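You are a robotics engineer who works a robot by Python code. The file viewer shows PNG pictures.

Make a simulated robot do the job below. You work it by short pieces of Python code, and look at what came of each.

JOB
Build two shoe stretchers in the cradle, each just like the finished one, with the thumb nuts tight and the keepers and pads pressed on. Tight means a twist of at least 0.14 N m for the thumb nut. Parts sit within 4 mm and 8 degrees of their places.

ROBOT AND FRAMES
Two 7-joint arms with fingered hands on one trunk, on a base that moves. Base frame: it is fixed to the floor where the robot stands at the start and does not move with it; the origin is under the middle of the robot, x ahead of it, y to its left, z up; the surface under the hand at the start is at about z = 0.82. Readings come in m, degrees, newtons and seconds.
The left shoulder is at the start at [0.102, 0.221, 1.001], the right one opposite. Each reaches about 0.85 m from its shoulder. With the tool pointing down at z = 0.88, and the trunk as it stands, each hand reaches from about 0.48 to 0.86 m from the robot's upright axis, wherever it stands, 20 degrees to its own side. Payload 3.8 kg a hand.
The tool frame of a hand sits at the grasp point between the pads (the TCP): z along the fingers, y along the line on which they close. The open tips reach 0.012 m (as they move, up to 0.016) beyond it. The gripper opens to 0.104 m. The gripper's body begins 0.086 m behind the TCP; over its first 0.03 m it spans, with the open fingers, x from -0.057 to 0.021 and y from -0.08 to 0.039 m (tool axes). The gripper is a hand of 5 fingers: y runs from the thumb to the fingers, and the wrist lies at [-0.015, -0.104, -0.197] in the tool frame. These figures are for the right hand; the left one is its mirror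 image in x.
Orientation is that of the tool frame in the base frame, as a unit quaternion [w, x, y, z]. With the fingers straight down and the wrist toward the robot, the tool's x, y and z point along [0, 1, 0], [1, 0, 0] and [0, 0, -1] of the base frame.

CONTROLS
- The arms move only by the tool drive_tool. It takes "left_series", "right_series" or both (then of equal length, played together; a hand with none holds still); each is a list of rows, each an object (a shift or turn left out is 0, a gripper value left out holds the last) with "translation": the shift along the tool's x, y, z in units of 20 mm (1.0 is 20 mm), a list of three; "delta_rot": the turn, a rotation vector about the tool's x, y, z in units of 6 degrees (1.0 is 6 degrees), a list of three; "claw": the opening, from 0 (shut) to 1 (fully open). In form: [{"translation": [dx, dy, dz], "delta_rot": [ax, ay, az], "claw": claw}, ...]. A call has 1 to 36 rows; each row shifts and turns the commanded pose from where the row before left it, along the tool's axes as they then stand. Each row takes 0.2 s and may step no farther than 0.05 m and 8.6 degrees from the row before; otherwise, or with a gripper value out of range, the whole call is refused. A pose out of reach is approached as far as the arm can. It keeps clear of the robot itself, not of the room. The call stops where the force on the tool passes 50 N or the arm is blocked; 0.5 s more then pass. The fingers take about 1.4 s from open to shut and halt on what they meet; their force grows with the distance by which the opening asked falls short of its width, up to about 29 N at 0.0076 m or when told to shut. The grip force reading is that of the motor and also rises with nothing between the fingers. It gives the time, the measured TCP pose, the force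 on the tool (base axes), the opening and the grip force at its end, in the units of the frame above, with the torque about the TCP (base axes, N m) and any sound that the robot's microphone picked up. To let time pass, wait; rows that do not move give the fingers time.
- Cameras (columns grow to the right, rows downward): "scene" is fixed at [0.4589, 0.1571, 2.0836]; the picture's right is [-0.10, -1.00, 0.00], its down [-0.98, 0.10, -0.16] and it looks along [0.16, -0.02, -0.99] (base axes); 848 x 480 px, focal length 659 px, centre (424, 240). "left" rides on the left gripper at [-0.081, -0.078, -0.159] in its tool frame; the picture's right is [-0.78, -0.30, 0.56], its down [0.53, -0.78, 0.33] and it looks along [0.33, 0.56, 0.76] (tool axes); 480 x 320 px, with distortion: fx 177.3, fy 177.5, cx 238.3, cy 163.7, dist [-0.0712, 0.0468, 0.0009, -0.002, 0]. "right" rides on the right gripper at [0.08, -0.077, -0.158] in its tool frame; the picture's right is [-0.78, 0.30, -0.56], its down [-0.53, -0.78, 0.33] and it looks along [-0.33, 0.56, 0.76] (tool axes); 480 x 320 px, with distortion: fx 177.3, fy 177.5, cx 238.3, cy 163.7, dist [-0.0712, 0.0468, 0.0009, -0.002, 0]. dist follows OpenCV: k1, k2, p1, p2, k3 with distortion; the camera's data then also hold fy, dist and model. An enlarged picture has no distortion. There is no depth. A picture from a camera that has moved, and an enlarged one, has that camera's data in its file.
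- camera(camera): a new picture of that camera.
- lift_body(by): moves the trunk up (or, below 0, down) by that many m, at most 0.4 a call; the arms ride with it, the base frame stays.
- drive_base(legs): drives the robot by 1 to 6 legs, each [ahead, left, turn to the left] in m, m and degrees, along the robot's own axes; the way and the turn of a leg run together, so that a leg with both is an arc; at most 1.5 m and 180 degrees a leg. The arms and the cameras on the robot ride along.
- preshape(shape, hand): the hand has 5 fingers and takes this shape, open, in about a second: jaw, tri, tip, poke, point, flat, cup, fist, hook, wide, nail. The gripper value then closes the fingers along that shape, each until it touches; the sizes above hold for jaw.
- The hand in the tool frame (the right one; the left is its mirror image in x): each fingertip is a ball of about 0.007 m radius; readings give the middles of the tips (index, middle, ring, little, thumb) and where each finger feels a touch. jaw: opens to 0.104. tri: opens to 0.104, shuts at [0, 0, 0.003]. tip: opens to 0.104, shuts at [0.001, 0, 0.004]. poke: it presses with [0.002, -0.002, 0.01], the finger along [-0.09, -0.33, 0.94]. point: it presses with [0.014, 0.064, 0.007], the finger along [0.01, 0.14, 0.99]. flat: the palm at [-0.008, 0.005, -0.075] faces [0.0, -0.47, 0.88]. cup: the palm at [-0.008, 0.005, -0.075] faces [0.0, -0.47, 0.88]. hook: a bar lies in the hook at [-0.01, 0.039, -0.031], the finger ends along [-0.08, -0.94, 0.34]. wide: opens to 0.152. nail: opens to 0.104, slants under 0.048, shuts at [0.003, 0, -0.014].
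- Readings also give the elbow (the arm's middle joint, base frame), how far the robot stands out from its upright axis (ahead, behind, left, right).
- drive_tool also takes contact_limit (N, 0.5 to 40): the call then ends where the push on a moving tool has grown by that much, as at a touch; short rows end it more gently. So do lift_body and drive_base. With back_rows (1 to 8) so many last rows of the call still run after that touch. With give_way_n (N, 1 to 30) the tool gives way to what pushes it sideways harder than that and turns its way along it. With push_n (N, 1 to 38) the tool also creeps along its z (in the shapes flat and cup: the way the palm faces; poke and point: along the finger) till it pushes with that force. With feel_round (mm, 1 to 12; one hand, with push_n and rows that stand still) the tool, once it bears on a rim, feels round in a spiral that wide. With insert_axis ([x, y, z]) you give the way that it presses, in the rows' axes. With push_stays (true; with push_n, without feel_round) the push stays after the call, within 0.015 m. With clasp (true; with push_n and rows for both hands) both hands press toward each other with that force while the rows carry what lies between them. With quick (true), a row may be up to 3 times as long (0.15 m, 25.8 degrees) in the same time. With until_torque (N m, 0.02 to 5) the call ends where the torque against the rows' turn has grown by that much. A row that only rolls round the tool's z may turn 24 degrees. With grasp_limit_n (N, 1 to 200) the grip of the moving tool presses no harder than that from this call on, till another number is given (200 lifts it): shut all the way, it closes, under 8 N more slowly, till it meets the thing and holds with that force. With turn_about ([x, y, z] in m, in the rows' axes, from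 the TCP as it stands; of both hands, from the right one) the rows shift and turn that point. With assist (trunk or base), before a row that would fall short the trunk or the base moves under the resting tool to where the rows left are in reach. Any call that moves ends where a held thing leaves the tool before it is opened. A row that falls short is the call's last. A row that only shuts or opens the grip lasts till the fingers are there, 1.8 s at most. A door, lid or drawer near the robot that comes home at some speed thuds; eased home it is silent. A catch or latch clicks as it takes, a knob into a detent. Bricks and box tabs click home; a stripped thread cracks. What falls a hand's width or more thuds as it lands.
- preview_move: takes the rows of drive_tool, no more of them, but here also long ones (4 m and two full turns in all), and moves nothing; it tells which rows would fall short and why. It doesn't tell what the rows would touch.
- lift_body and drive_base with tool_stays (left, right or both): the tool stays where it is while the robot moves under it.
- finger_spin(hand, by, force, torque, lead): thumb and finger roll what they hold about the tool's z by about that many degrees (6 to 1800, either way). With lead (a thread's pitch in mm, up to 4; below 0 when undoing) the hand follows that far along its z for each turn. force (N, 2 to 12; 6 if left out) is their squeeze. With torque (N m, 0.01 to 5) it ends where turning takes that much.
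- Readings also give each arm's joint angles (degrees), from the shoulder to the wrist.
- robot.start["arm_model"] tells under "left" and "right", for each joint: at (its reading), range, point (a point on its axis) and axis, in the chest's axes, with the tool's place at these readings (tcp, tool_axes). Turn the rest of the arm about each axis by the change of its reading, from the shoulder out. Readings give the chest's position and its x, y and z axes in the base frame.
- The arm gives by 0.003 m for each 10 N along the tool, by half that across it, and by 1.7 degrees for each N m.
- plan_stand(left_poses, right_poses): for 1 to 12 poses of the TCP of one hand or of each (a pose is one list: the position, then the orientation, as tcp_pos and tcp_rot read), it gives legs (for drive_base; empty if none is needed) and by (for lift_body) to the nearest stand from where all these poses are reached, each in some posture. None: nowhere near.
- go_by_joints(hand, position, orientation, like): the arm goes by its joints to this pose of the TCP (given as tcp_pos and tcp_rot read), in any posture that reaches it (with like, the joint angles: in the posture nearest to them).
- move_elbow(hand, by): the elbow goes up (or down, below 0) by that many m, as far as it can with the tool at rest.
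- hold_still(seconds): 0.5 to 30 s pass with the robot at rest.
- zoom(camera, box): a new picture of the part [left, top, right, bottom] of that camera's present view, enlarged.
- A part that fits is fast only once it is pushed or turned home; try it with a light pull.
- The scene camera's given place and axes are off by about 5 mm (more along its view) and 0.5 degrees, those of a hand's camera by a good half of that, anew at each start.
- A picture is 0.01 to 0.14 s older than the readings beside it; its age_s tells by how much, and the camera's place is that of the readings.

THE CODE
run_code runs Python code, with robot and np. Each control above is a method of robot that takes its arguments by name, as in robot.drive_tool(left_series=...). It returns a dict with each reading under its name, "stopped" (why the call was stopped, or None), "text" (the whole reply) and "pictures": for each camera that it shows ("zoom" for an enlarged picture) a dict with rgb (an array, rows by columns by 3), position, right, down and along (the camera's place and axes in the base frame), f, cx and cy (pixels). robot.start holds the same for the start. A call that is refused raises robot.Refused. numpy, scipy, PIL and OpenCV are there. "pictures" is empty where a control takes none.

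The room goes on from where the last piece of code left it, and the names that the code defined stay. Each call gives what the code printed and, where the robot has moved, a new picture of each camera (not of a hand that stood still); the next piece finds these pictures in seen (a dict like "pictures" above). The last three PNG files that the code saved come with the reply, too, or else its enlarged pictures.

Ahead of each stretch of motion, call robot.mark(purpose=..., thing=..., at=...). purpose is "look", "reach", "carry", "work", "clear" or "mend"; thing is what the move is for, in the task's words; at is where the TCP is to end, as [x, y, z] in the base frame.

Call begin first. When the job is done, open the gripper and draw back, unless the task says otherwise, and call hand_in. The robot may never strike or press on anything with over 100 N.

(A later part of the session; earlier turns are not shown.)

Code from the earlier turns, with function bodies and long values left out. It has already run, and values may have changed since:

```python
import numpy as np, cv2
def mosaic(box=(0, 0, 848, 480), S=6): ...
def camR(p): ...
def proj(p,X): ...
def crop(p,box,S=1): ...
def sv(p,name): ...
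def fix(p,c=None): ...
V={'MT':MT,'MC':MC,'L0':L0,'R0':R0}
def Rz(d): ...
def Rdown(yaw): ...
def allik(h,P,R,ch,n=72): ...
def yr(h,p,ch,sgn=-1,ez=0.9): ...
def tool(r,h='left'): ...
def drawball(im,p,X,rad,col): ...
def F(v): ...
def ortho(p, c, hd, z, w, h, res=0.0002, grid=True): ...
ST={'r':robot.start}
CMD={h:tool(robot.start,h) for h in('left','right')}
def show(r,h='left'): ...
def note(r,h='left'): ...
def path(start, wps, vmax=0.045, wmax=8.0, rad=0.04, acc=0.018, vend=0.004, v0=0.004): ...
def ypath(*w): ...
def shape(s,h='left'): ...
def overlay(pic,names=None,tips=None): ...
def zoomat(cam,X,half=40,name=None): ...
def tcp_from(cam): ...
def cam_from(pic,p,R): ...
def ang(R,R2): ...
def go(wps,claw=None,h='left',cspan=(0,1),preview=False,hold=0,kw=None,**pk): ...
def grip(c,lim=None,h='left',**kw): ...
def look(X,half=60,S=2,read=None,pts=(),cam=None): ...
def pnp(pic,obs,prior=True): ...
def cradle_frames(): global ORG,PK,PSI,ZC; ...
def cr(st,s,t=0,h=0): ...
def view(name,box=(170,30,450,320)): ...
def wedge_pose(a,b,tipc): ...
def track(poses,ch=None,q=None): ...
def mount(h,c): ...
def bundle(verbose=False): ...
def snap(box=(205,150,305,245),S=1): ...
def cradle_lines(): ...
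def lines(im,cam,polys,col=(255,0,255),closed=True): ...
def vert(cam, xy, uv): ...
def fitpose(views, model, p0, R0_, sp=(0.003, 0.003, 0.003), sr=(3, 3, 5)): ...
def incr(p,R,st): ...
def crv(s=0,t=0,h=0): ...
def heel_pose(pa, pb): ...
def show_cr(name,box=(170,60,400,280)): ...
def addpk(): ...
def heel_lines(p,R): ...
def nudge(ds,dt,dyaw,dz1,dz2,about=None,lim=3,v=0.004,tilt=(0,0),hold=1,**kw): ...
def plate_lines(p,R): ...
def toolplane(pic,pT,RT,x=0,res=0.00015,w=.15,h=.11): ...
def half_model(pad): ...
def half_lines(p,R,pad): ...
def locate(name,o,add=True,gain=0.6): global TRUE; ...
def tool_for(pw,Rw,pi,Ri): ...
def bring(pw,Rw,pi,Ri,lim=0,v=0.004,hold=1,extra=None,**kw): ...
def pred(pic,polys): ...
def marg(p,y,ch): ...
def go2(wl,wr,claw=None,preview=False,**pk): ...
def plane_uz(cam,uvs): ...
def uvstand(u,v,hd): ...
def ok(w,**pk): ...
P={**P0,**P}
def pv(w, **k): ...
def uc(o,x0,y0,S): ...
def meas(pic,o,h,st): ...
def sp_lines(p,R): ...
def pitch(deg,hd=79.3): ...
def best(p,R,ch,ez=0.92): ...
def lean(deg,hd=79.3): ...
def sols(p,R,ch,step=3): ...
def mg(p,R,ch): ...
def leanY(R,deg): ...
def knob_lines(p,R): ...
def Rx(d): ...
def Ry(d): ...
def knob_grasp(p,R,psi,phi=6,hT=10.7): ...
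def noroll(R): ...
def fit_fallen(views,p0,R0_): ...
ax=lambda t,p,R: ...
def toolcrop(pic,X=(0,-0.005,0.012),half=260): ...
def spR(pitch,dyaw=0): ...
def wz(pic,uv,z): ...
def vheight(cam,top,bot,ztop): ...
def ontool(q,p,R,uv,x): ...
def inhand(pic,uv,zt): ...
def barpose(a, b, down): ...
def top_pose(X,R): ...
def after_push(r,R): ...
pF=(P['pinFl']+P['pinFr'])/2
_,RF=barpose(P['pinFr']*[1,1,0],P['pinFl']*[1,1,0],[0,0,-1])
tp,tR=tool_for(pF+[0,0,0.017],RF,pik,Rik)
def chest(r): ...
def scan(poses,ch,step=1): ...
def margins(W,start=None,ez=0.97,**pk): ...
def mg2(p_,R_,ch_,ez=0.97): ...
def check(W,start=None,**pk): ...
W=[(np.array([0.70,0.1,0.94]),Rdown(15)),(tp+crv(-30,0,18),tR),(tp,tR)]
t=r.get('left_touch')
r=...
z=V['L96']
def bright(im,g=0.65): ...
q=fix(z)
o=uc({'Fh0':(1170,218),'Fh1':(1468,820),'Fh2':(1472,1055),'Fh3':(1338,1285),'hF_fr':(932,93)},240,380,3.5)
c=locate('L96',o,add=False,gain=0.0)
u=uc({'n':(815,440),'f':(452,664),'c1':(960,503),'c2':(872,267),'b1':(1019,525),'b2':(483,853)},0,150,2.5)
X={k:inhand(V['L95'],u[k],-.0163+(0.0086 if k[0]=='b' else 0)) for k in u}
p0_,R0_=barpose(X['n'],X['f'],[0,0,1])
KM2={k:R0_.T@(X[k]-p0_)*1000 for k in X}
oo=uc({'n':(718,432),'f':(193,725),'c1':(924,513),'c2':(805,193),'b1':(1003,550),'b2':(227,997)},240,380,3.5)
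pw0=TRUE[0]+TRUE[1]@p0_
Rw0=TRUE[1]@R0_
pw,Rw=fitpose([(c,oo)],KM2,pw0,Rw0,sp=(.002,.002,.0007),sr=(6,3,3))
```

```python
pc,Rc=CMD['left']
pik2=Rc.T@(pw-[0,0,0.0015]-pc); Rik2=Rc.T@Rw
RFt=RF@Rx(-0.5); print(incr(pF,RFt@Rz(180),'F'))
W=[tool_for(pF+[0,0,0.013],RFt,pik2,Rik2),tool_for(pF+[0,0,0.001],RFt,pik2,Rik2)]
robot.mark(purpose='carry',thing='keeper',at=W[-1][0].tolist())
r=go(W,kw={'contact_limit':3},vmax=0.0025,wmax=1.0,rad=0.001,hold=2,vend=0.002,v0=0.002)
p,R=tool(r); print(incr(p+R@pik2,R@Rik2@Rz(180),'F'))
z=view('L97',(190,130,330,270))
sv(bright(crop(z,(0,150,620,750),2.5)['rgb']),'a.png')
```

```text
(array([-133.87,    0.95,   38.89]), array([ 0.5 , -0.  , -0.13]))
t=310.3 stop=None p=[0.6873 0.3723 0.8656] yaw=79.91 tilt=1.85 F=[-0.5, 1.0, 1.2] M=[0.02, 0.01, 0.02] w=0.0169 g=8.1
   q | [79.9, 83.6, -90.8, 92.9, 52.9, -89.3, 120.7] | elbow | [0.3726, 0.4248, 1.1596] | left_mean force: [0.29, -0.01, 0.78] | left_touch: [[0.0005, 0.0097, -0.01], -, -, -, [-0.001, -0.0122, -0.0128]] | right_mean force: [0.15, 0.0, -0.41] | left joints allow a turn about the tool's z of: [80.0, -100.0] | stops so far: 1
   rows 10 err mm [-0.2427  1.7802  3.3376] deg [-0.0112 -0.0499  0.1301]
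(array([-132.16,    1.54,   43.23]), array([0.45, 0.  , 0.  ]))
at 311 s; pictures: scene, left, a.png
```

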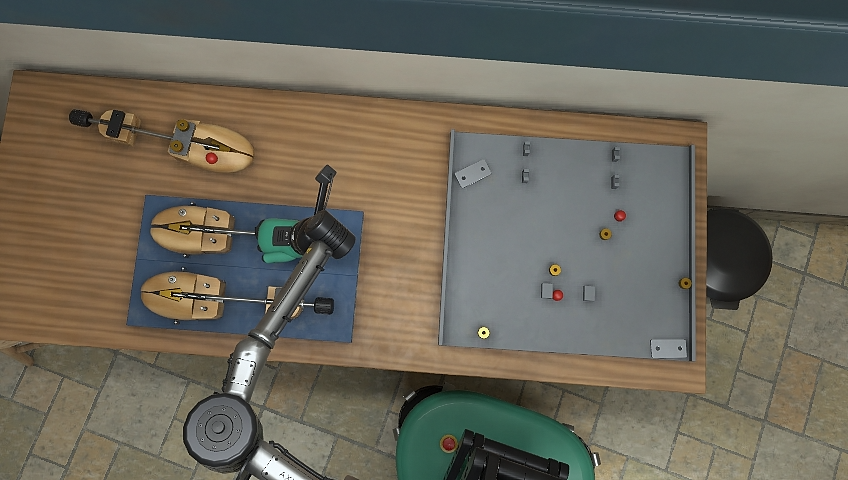

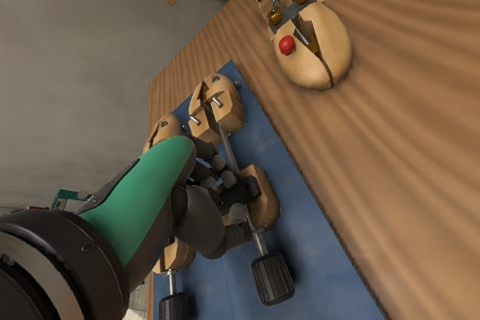

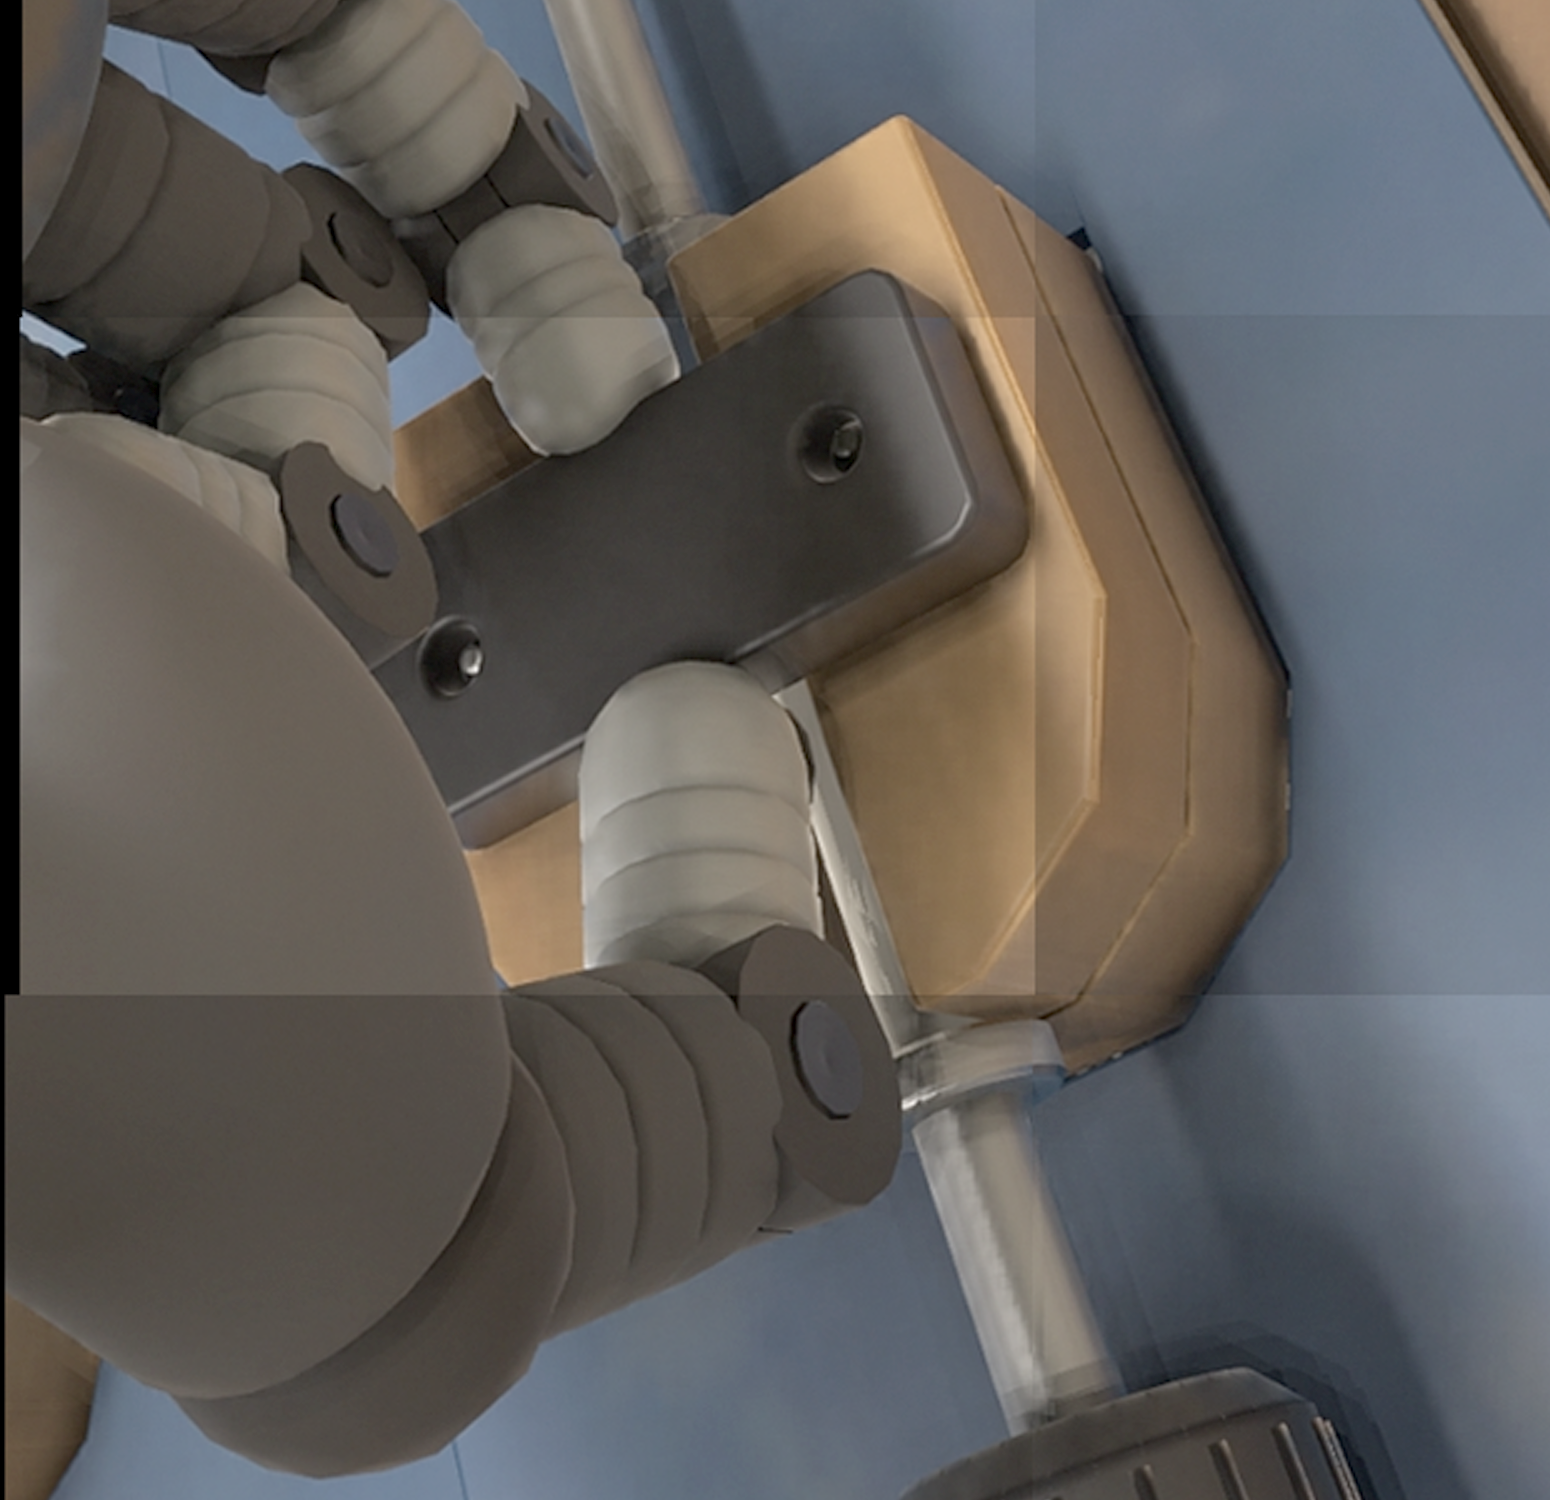

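```python
p,R=CMD['left']
robot.mark(purpose='work',thing='keeper',at=(p+[0,0,0.008]).tolist())
r=grip(0.27)
r=go([(p+[0,0,0.016],R),(p+[0,0,0.015]+R@[0.002,0.0005,0],R)],claw=0.0,cspan=(0.6,1.0),vmax=0.008,acc=0.008,rad=0.002,hold=2,kw={'grasp_limit_n':20}); print(r['left_fingertips'],r.get('left_touch'))
r=robot.drive_tool(left_series=[{'translation':[0,0,0.1]}]+[{}]*7,push_n=22); note(r); print(r['left_fingertips'],r.get('left_touch'))
after_push(r,R)
z=view('L98',(190,130,330,270)); sv(bright(crop(z,(0,150,620,750),2.5)['rgb']),'a.png')
V['MT3']=mosaic('scene',(430,110,710,370)) if 'mosaic' in globals() else None
```

```text
t=311.9 stop=None p=[0.6871 0.3723 0.8656] yaw=79.91 tilt=1.85 F=[0.6, 0.3, 0.5] M=[-0.02, 0.02, 0.01] w=0.0294 g=0.0
   q | [79.9, 83.7, -90.8, 93.0, 53.0, -89.3, 120.6] | elbow | [0.3726, 0.4248, 1.1596] | left_mean force: [-0.03, 0.36, 0.86] | left_touch: [-, -, -, -, [0.0032, -0.0265, -0.0069]] | right_mean force: [0.04, 0.23, 0.11] | left joints allow a turn about the tool's z of: [80.0, -100.0] | stops so far: 1
   tips [[-0.001, 0.0209, -0.0118], [0.009, -0.0033, -0.058], [-0.0013, -0.024, -0.0147]]
t=313.4 stop=None p=[0.6839 0.3712 0.8796] yaw=79.91 tilt=1.85 F=[0.7, -0.1, -0.8] M=[0.01, 0.01, -0.01] w=0.0037 g=0.0
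   q | [80.8, 85.0, -89.6, 94.7, 53.2, -91.3, 119.7] | elbow | [0.3672, 0.4275, 1.1611] | left_mean force: [-0.18, 0.27, 0.14] | right_mean force: [-0.28, 0.28, -0.05] | left joints allow a turn about the tool's z of: [90.0, -80.0] | stops so far: 1
   rows 5 err mm [-1.7642 -0.1671  2.3954] deg [-0.0112 -0.0499  0.1301]
[[-0.0041, 0.0052, -0.0137], [0.008, -0.0037, -0.0468], [0.0252, -0.0065, -0.0551], [0.0358, -0.0081, -0.0619], [-0.003, -0.0124, -0.0148]] None
t=315.5 stop=None p=[0.6864 0.3711 0.8711] yaw=79.92 tilt=2.92 F=[-0.3, -0.4, 22.2] M=[0.05, -0.18, 0.02] w=0.0 g=19.7
   q | [79.5, 84.2, -89.8, 93.7, 52.4, -89.5, 121.1] | elbow | [0.3685, 0.4282, 1.1564] | left_mean force: [-0.21, -0.37, 17.75] | right_mean force: [0.02, -0.2, 0.02] | left joints allow a turn about the tool's z of: [80.0, -90.0] | heard: snap | stops so far: 1
[[-0.0056, 0.0034, -0.0147], [0.0083, -0.0028, -0.0585], [0.0247, -0.0049, -0.0653], [0.0371, -0.006, -0.0698], [-0.0027, -0.0072, -0.017]] None
Traceback (most recent call last):
  File "code210", line 8, in <module>
    V['MT3']=mosaic('scene',(430,110,710,370)) if 'mosaic' in globals() else None
             ~~~~~~^^^^^^^^^^^^^^^^^^^^^^^^^^^
  File "code6", line 11, in mosaic
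    x0,y0,x1,y1=box
    ^^^^^^^^^^^
ValueError: too many values to unpack (expected 4)
at 315 s; pictures: scene, left, a.png
```

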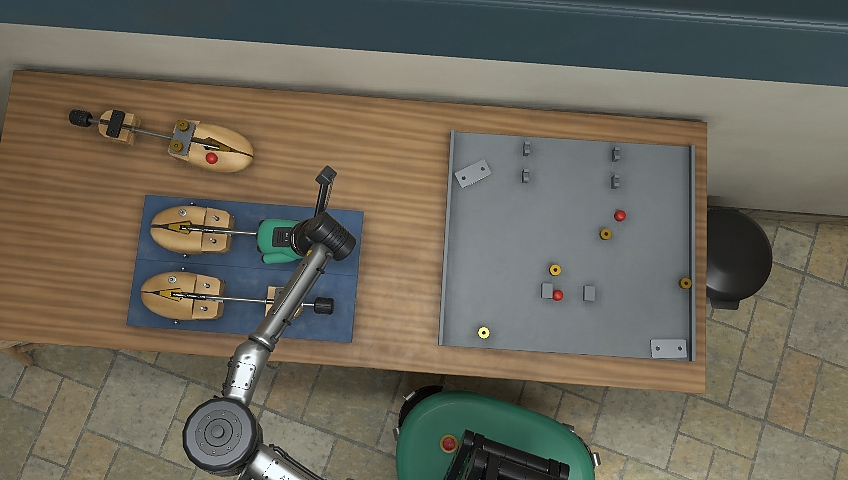

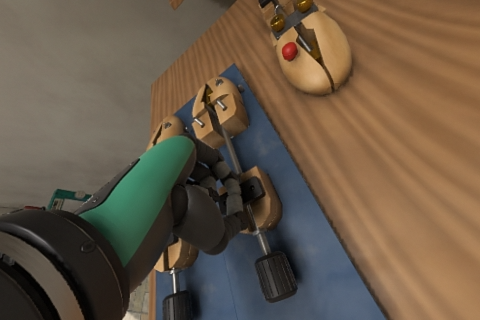

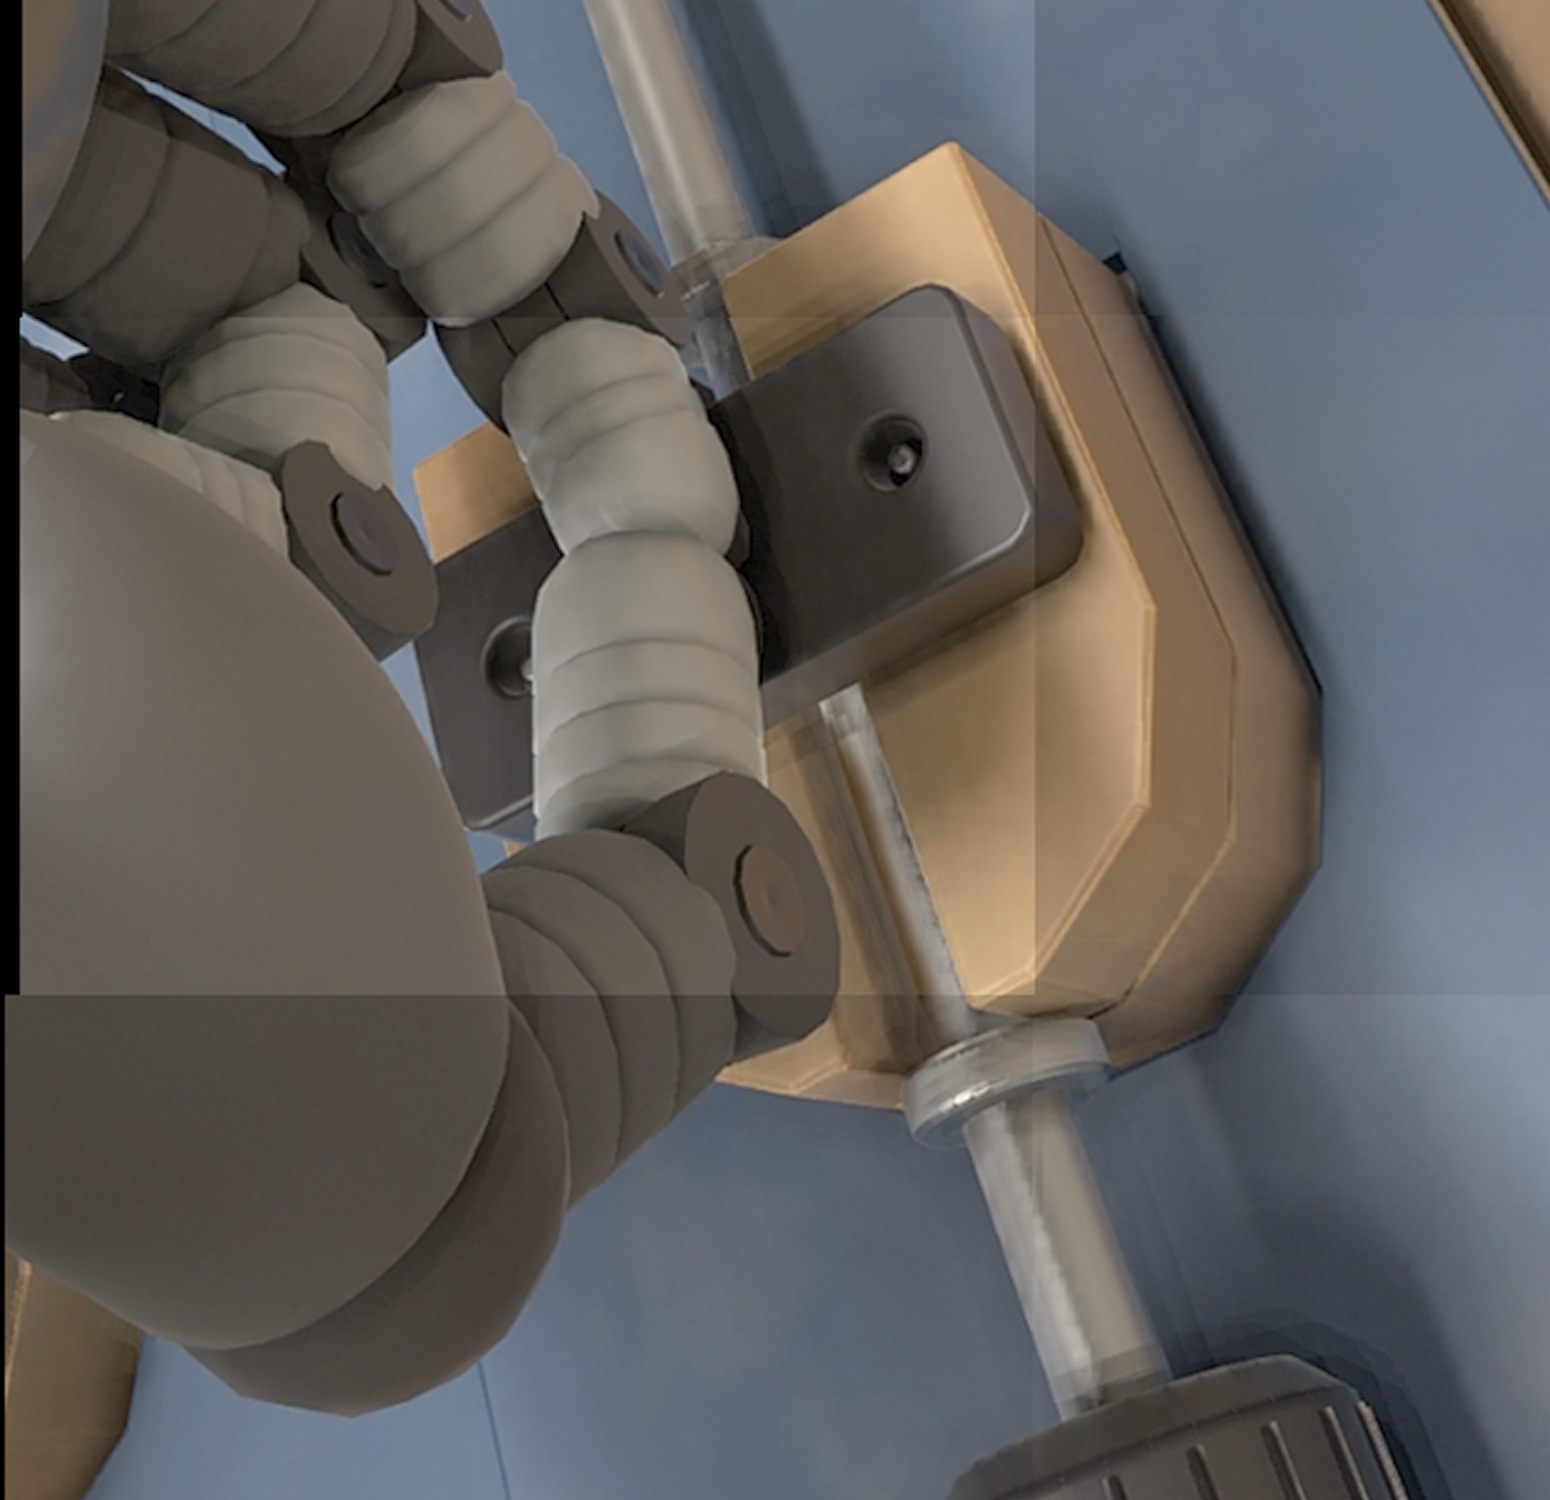

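```python
Z={}
for k,X in {'s1':P['s1a']*.5+P['s1b']*.5,'s2':P['s2a']*.5+P['s2b']*.5+[0.01,0,0],'n1':P['n1'],'n2':P['n2']+[-0.025,-0.02,0],'n3':P['n3']+[0.02,-0.02,0],'n4':P['n4']}.items():
    Z[k]=zoomat('scene',X,half=70)
def cc(pic,S=2): return crop(pic,(224,80,624,400),S)
ims=[overlay(cc(Z[k]),[n for n in ['s1a','s1b','s2a','s2b','n1','n2','n3','n4']]) for k in Z]
sv(np.vstack([np.hstack(ims[0:2]),np.hstack(ims[2:4]),np.hstack(ims[4:6])]),'a.png')
```

```text
at 315 s; pictures: a.png
```

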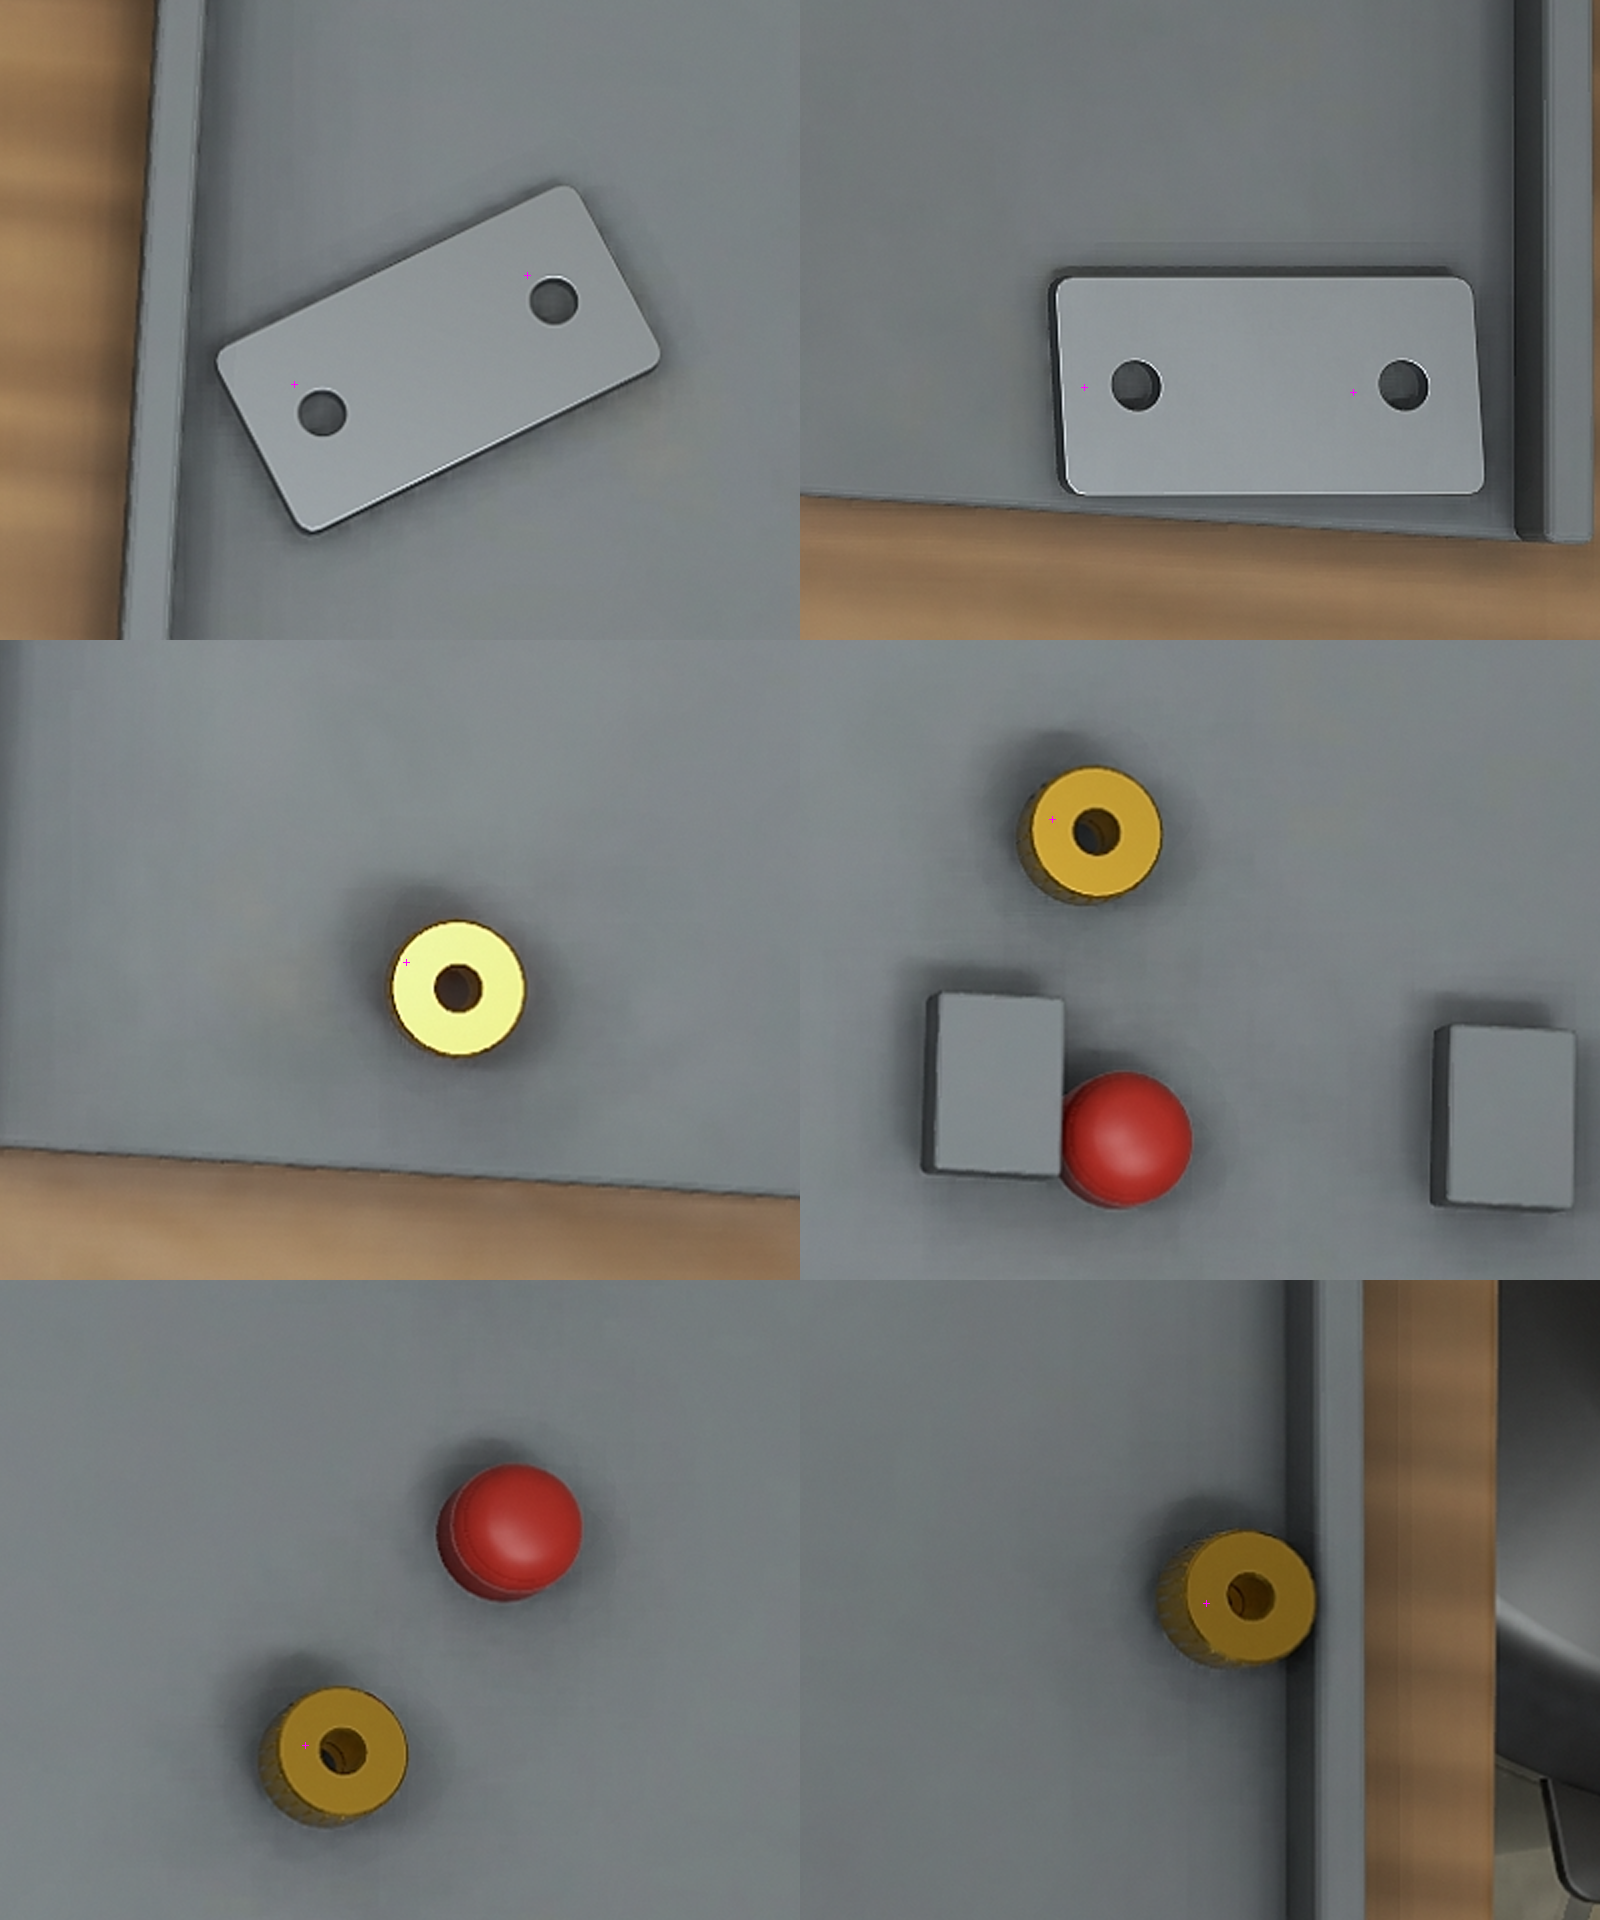

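```python
new={'s1a':wz(cc(Z['s1']),(322,412),.832),'s1b':wz(cc(Z['s1']),(553,300),.832),'s2a':wz(cc(Z['s2']),(336,385),.832),'s2b':wz(cc(Z['s2']),(603,385),.832),
 'n1':wz(cc(Z['n1']),(458,988-640),.844),'n2':wz(cc(Z['n2']),(296,831-640),.844),'n3':wz(cc(Z['n3']),(343,1751-1280),.844),'n4':wz(cc(Z['n4']),(450,1596-1280),.844)}
A_=np.array([P[k][:2] for k in new]); B_=np.array([new[k][:2] for k in new]); ca,cb=A_.mean(0),B_.mean(0)
H=(A_-ca).T@(B_-cb); th=np.arctan2(H[0,1]-H[1,0],H[0,0]+H[1,1]); R2=np.array([[np.cos(th),-np.sin(th)],[np.sin(th),np.cos(th)]])
print('tray shift',(cb-ca)*1000,'turn',np.degrees(th),'res',np.round(((A_-ca)@R2.T+cb-B_)*1000,2).tolist())
for k in [k for k in P if k.startswith('spf')]: P[k]=np.r_[R2@(P[k][:2]-ca)+cb,P[k][2]]
P.update(new)
P['pd1']=wz(cc(Z['n2']),(328,1138-640),.8385); P['pd2']=wz(cc(Z['n3']),(517,1528-1280),.8385)
for k in list(new)+['pd1','pd2']: print(k,P[k])
for k in list(P):
    if k in ('k1a','k1b','k2a','k2b') or k[:2] in ('p1','p2','h1','h2','w1','w2','q1') or k in('Ahole','Astud','Bhole','Bstud','Chole','Dhole') or (k.startswith('sp') and not k.startswith('spf')): P.pop(k)
s2=cc(Z['s2']); e1=wz(s2,(470,277),.832); e2=wz(s2,(478,494),.832); te=wz(s2,(478,524),.828); print('width',np.linalg.norm(e1-e2),'edge gap',np.linalg.norm((e2-te)[:2]), 'len',np.linalg.norm(wz(s2,(261,385),.832)-wz(s2,(679,385),.832)))
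a=zoomat('scene',cr('F',10,0,40),half=70); b=zoomat('scene',cr('N',10,0,40),half=70); V['SF']=a; V['SN']=b
sv(np.vstack([overlay(crop(a,(174,90,674,390),3),['sFl','sFr']),overlay(crop(b,(174,90,674,390),3),['sNl','sNr'])]),'a.png')
```

```text
tray shift [-2.2484 -6.2678] turn 0.7317812775493394 res [[0.33, 0.18], [0.29, 0.1], [-0.09, -0.24], [-0.37, -0.49], [0.06, -0.14], [-0.17, 0.23], [0.08, 0.31], [-0.14, 0.04]]
s1a [0.7732 0.0295 0.832 ]
s1b [ 0.7877 -0.0098  0.832 ]
s2a [ 0.4074 -0.2935  0.832 ]
s2b [ 0.4027 -0.3352  0.832 ]
n1 [0.4721 0.0288 0.844 ]
n2 [ 0.5742 -0.1207  0.844 ]
n3 [ 0.6318 -0.2273  0.844 ]
n4 [ 0.5221 -0.3631  0.844 ]
pd1 [ 0.5265 -0.1201  0.8385]
pd2 [ 0.6652 -0.2621  0.8385]
width 0.03351035784455673 edge gap 0.004852215805839184 len 0.06563970121928828
at 315 s; pictures: a.png
```

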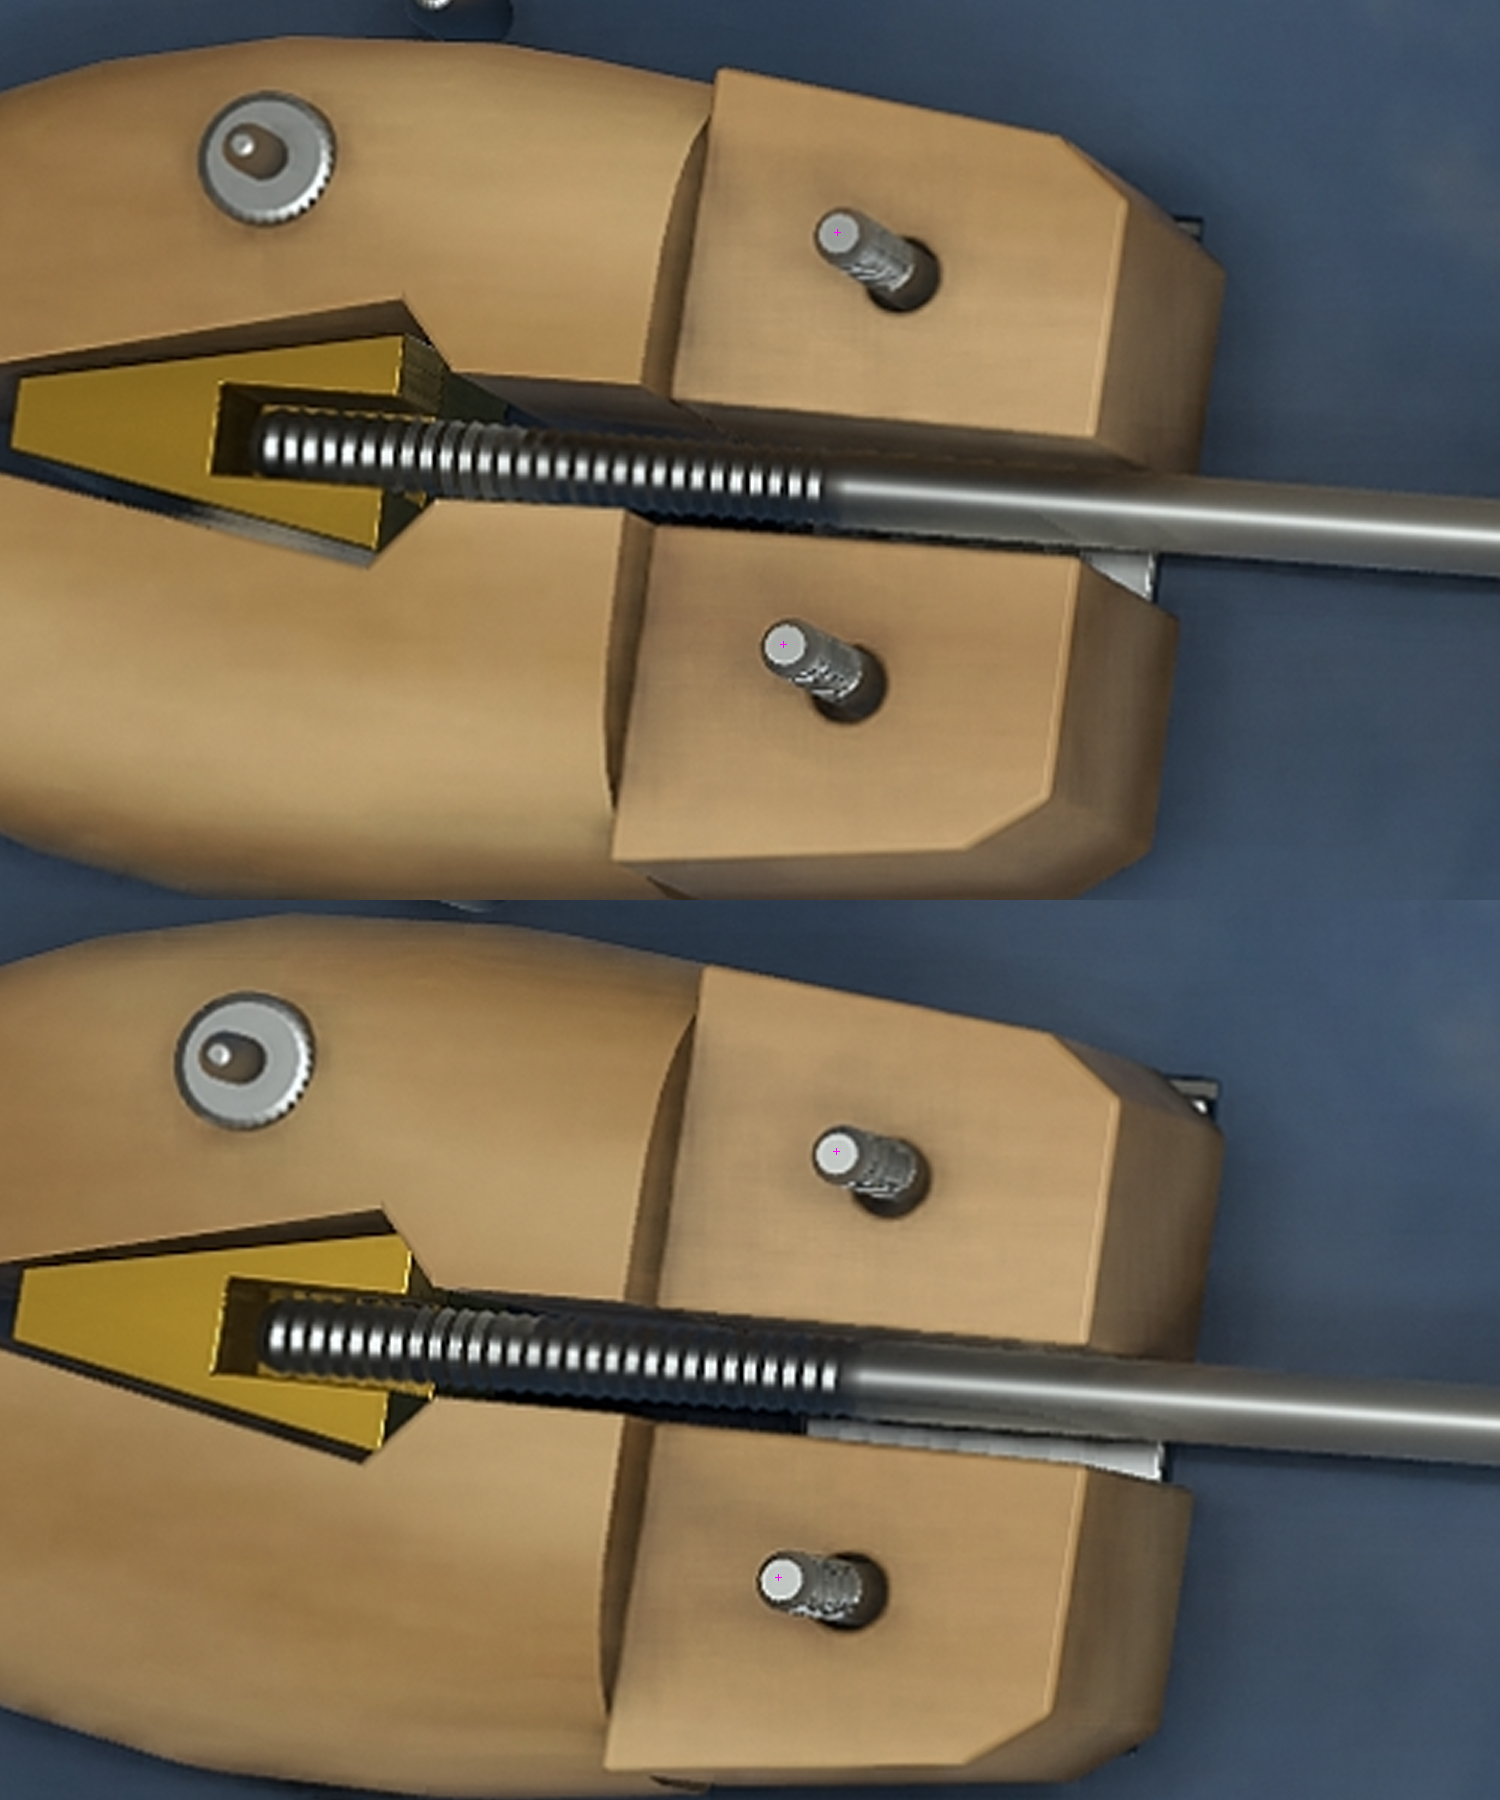

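```python
sF=crop(V['SF'],(174,90,674,390),3); sN=crop(V['SN'],(174,90,674,390),3)
m=meas(sF,{'sFr':(837,232),'sFl':(783,643)},57,'F'); P.update(m)
m=meas(sN,{'sNr':(837,1153-900),'sNl':(781,1578-900)},57,'N'); P.update(m)
m=meas(sF,{'padF':(242,145)},45,'F'); m=meas(sN,{'padN':(218,1054-900)},45,'N'); P.update(m)
S1=(P['s1a']+P['s1b'])/2; d=P['s1a']-P['s1b']; ys1=np.degrees(np.arctan2(d[1],d[0]))-90; print(S1,ys1)
Rk=Rdown(ys1); tgt=np.r_[S1[:2],0]-Rk@np.array([-0.0012,-0.0003,0])
p,R=CMD['left']; ch=chest(ST['r'])
W=[(np.r_[p[:2]+[0.003,-0.005],0.905],R),(np.array([0.745,0.16,0.905]),Rdown(42)),(tgt+[-0.002,0.012,0.875],Rk),(tgt+[0,0,0.836],Rk)]
if check(W)>12 and ok(W):
    robot.mark(purpose='reach',thing='strap',at=[tgt[0],tgt[1],0.822])
    r=go(W,claw=0.425,cspan=(0.15,0.7),hold=2); print(r['left_fingertips'])
    z=view('L99',(170,100,380,290)); sv(overlay(z,tips=r),'a.png')
```

```text
sFr [ -0.39 -20.49  57.  ]; sFl [-0.28 21.48 57.  ]; 
sNr [ -0.11 -20.36  57.  ]; sNl [ 0.02 21.61 57.  ]; 
padF [ 64.73 -26.86  45.  ]; 
padN [ 66.55 -26.33  45.  ]; 
[0.7805 0.0099 0.832 ] 20.14498798834157
margins [25, 23, 23, 26, 29, 30, 33, 37, 40, 43, 44, 45] lowest elbow 0.932
12 rows: every row is in reach
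t=318.4 stop=None p=[0.7799 0.0128 0.8307] yaw=20.36 tilt=0.34 F=[-0.3, 0.3, 0.5] M=[-0.03, 0.0, 0.0] w=0.0439 g=0.1
   q | [79.9, 39.9, -89.1, 70.9, 43.2, -72.0, 87.8] | elbow | [0.4755, 0.2412, 1.108] | left_mean force: [-0.05, -0.18, -0.25] | right_mean force: [0.01, -0.06, -0.35] | left joints allow a turn about the tool's z of: [110.0, -50.0] | stops so far: 1
   rows 14 err mm [-0.4187  1.7019 -5.3   ] deg [0.1968 0.2818 0.2183]
[[-0.0005, 0.0282, -0.014], [0.009, -0.0043, -0.048], [0.0256, -0.0063, -0.0551], [0.0367, -0.0082, -0.0617], [-0.0003, -0.0301, -0.015]]
at 318 s; pictures: scene, right, left, a.png
```

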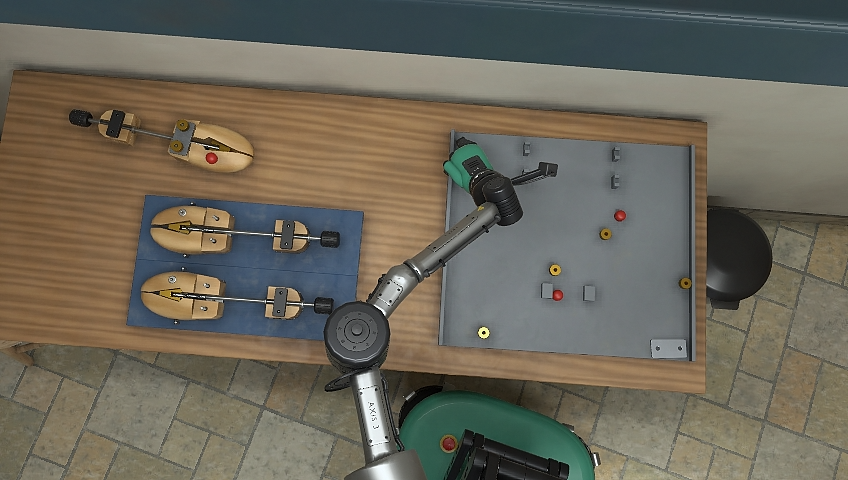

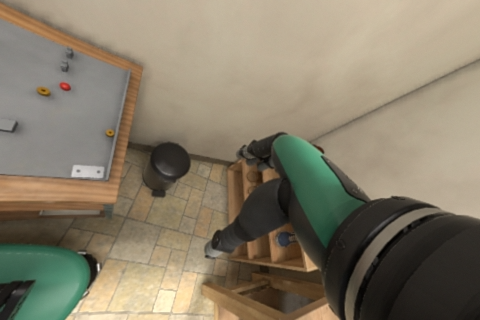

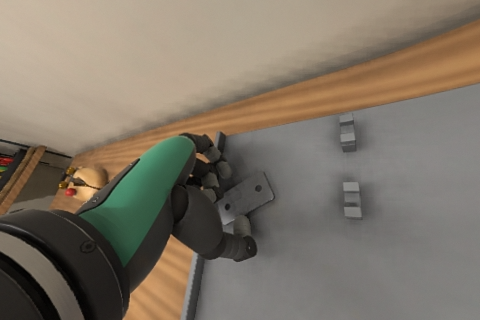

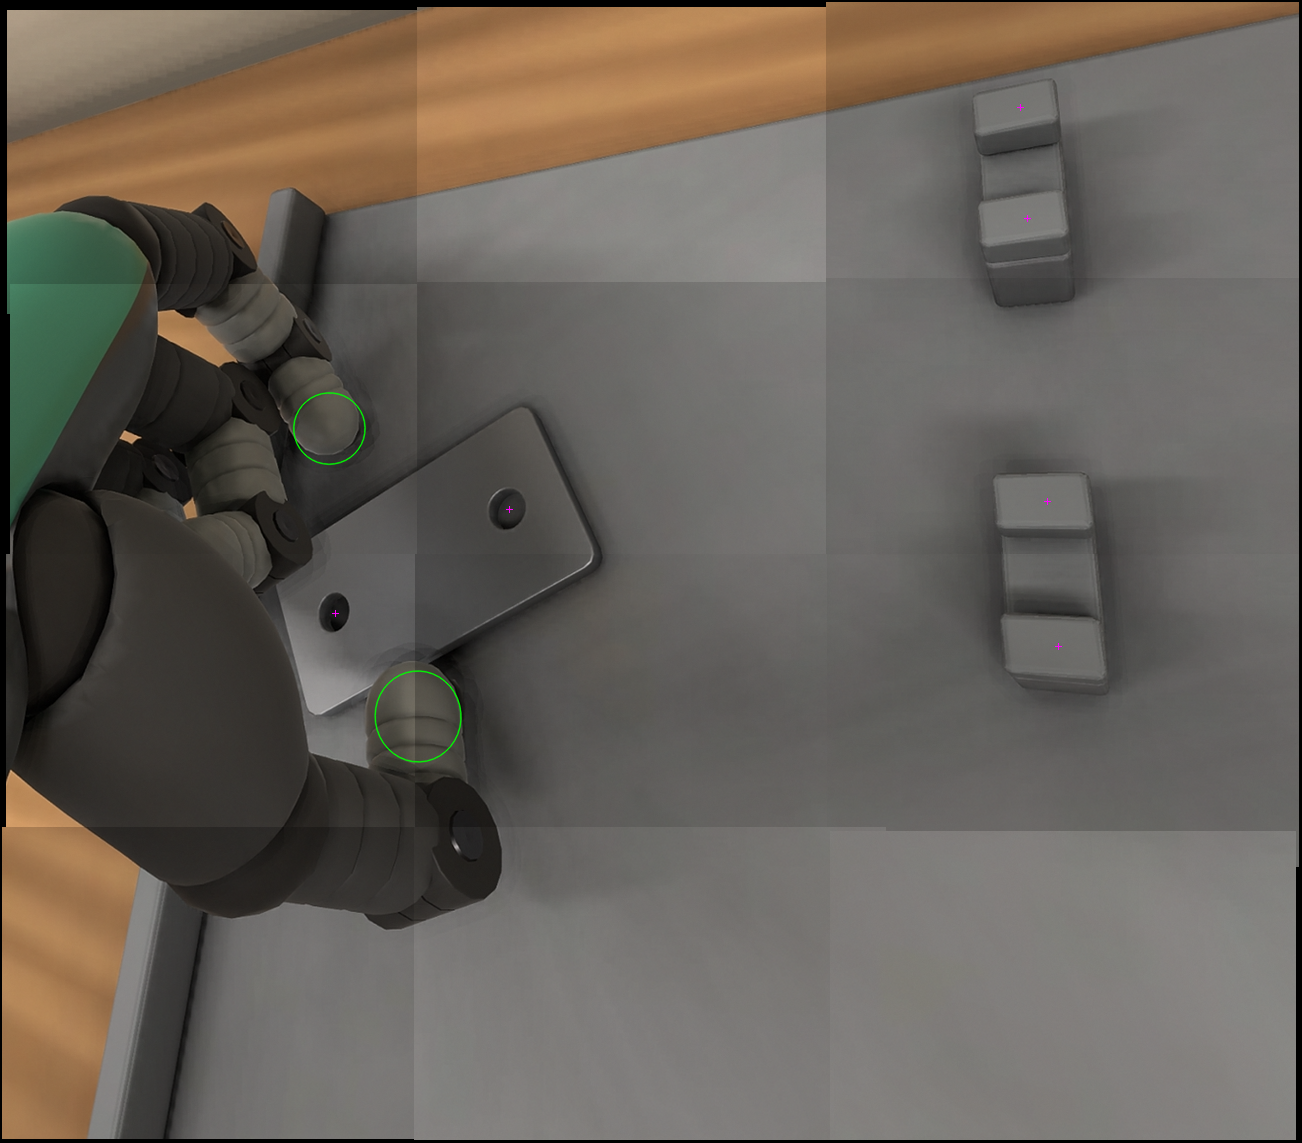

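```python
z=V['L99']; q=fix(z)
fk=[k for k in P if k.startswith('spf')]
pts=[(1015,107),(1023,218),(1043,502),(1054,647)]
o={'s1a':(334,612),'s1b':(507,509)}
for uv in pts:
    k=min(fk,key=lambda k:np.linalg.norm(proj(q,P[k])-uv)); o[k]=uv
c=locate('L99',o,add=False,gain=0.9)
r=go([(tgt+[0,0,0.8185],Rk)],kw={'contact_limit':3},vmax=0.003,vend=0.002,hold=1)
print(r['left_fingertips'],r.get('left_touch'))
z=view('L100',(190,130,270,270)); sv(crop(z,(0,150,500,750),2.5),'a.png')
```

```text
pnp res [-0.5, 1.3, -0.5, 0.2, 1.3, 0.3, 0.5, 0.7, -0.1, -0.9, -0.5, -1.0] d [ 0.6372 -0.2007 -0.067 ] [-0.077  -0.0384  0.0393]
  vision tcp [0.7798 0.013  0.8316] yaw 20.26 minus cmd [-0.5258  1.9114 -4.4419] [0.2599 0.3521 0.1183] minus reading [-0.1071  0.2095  0.8581]
t=320.1 stop=stopped in row 6 (left hand): the force on the tool changed by as much as was asked; the commanded pose now lies on the row's line, as far along as the tool got p=[0.7812 0.0115 0.8212] yaw=20.36 tilt=0.41 F=[-0.1, -0.1, 1.3] M=[-0.01, -0.03, 0.01] w=0.0438 g=0.1
   q | [78.8, 39.3, -89.1, 70.0, 42.0, -70.8, 88.7] | elbow | [0.4782, 0.24, 1.1042] | left_touch: [[-0.0049, 0.0272, -0.0058], -, -, -, -] | left joints allow a turn about the tool's z of: [110.0, -50.0] | stops so far: 1 | stopped in row 6 (left hand): the force on the tool changed by as much as was asked; the commanded pose now lies on the row's line, as far along as the tool got
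   rows 6 err mm [0.8813 0.4019 2.7   ] deg [-0.0089 -0.4131  0.2183]
[[-0.0005, 0.0282, -0.014], [0.009, -0.0043, -0.048], [0.0256, -0.0063, -0.0551], [0.0367, -0.0082, -0.0617], [-0.0003, -0.0301, -0.015]] [[-0.0049, 0.0272, -0.0058], None, None, None, None]
at 320 s; pictures: scene, left, a.png
```

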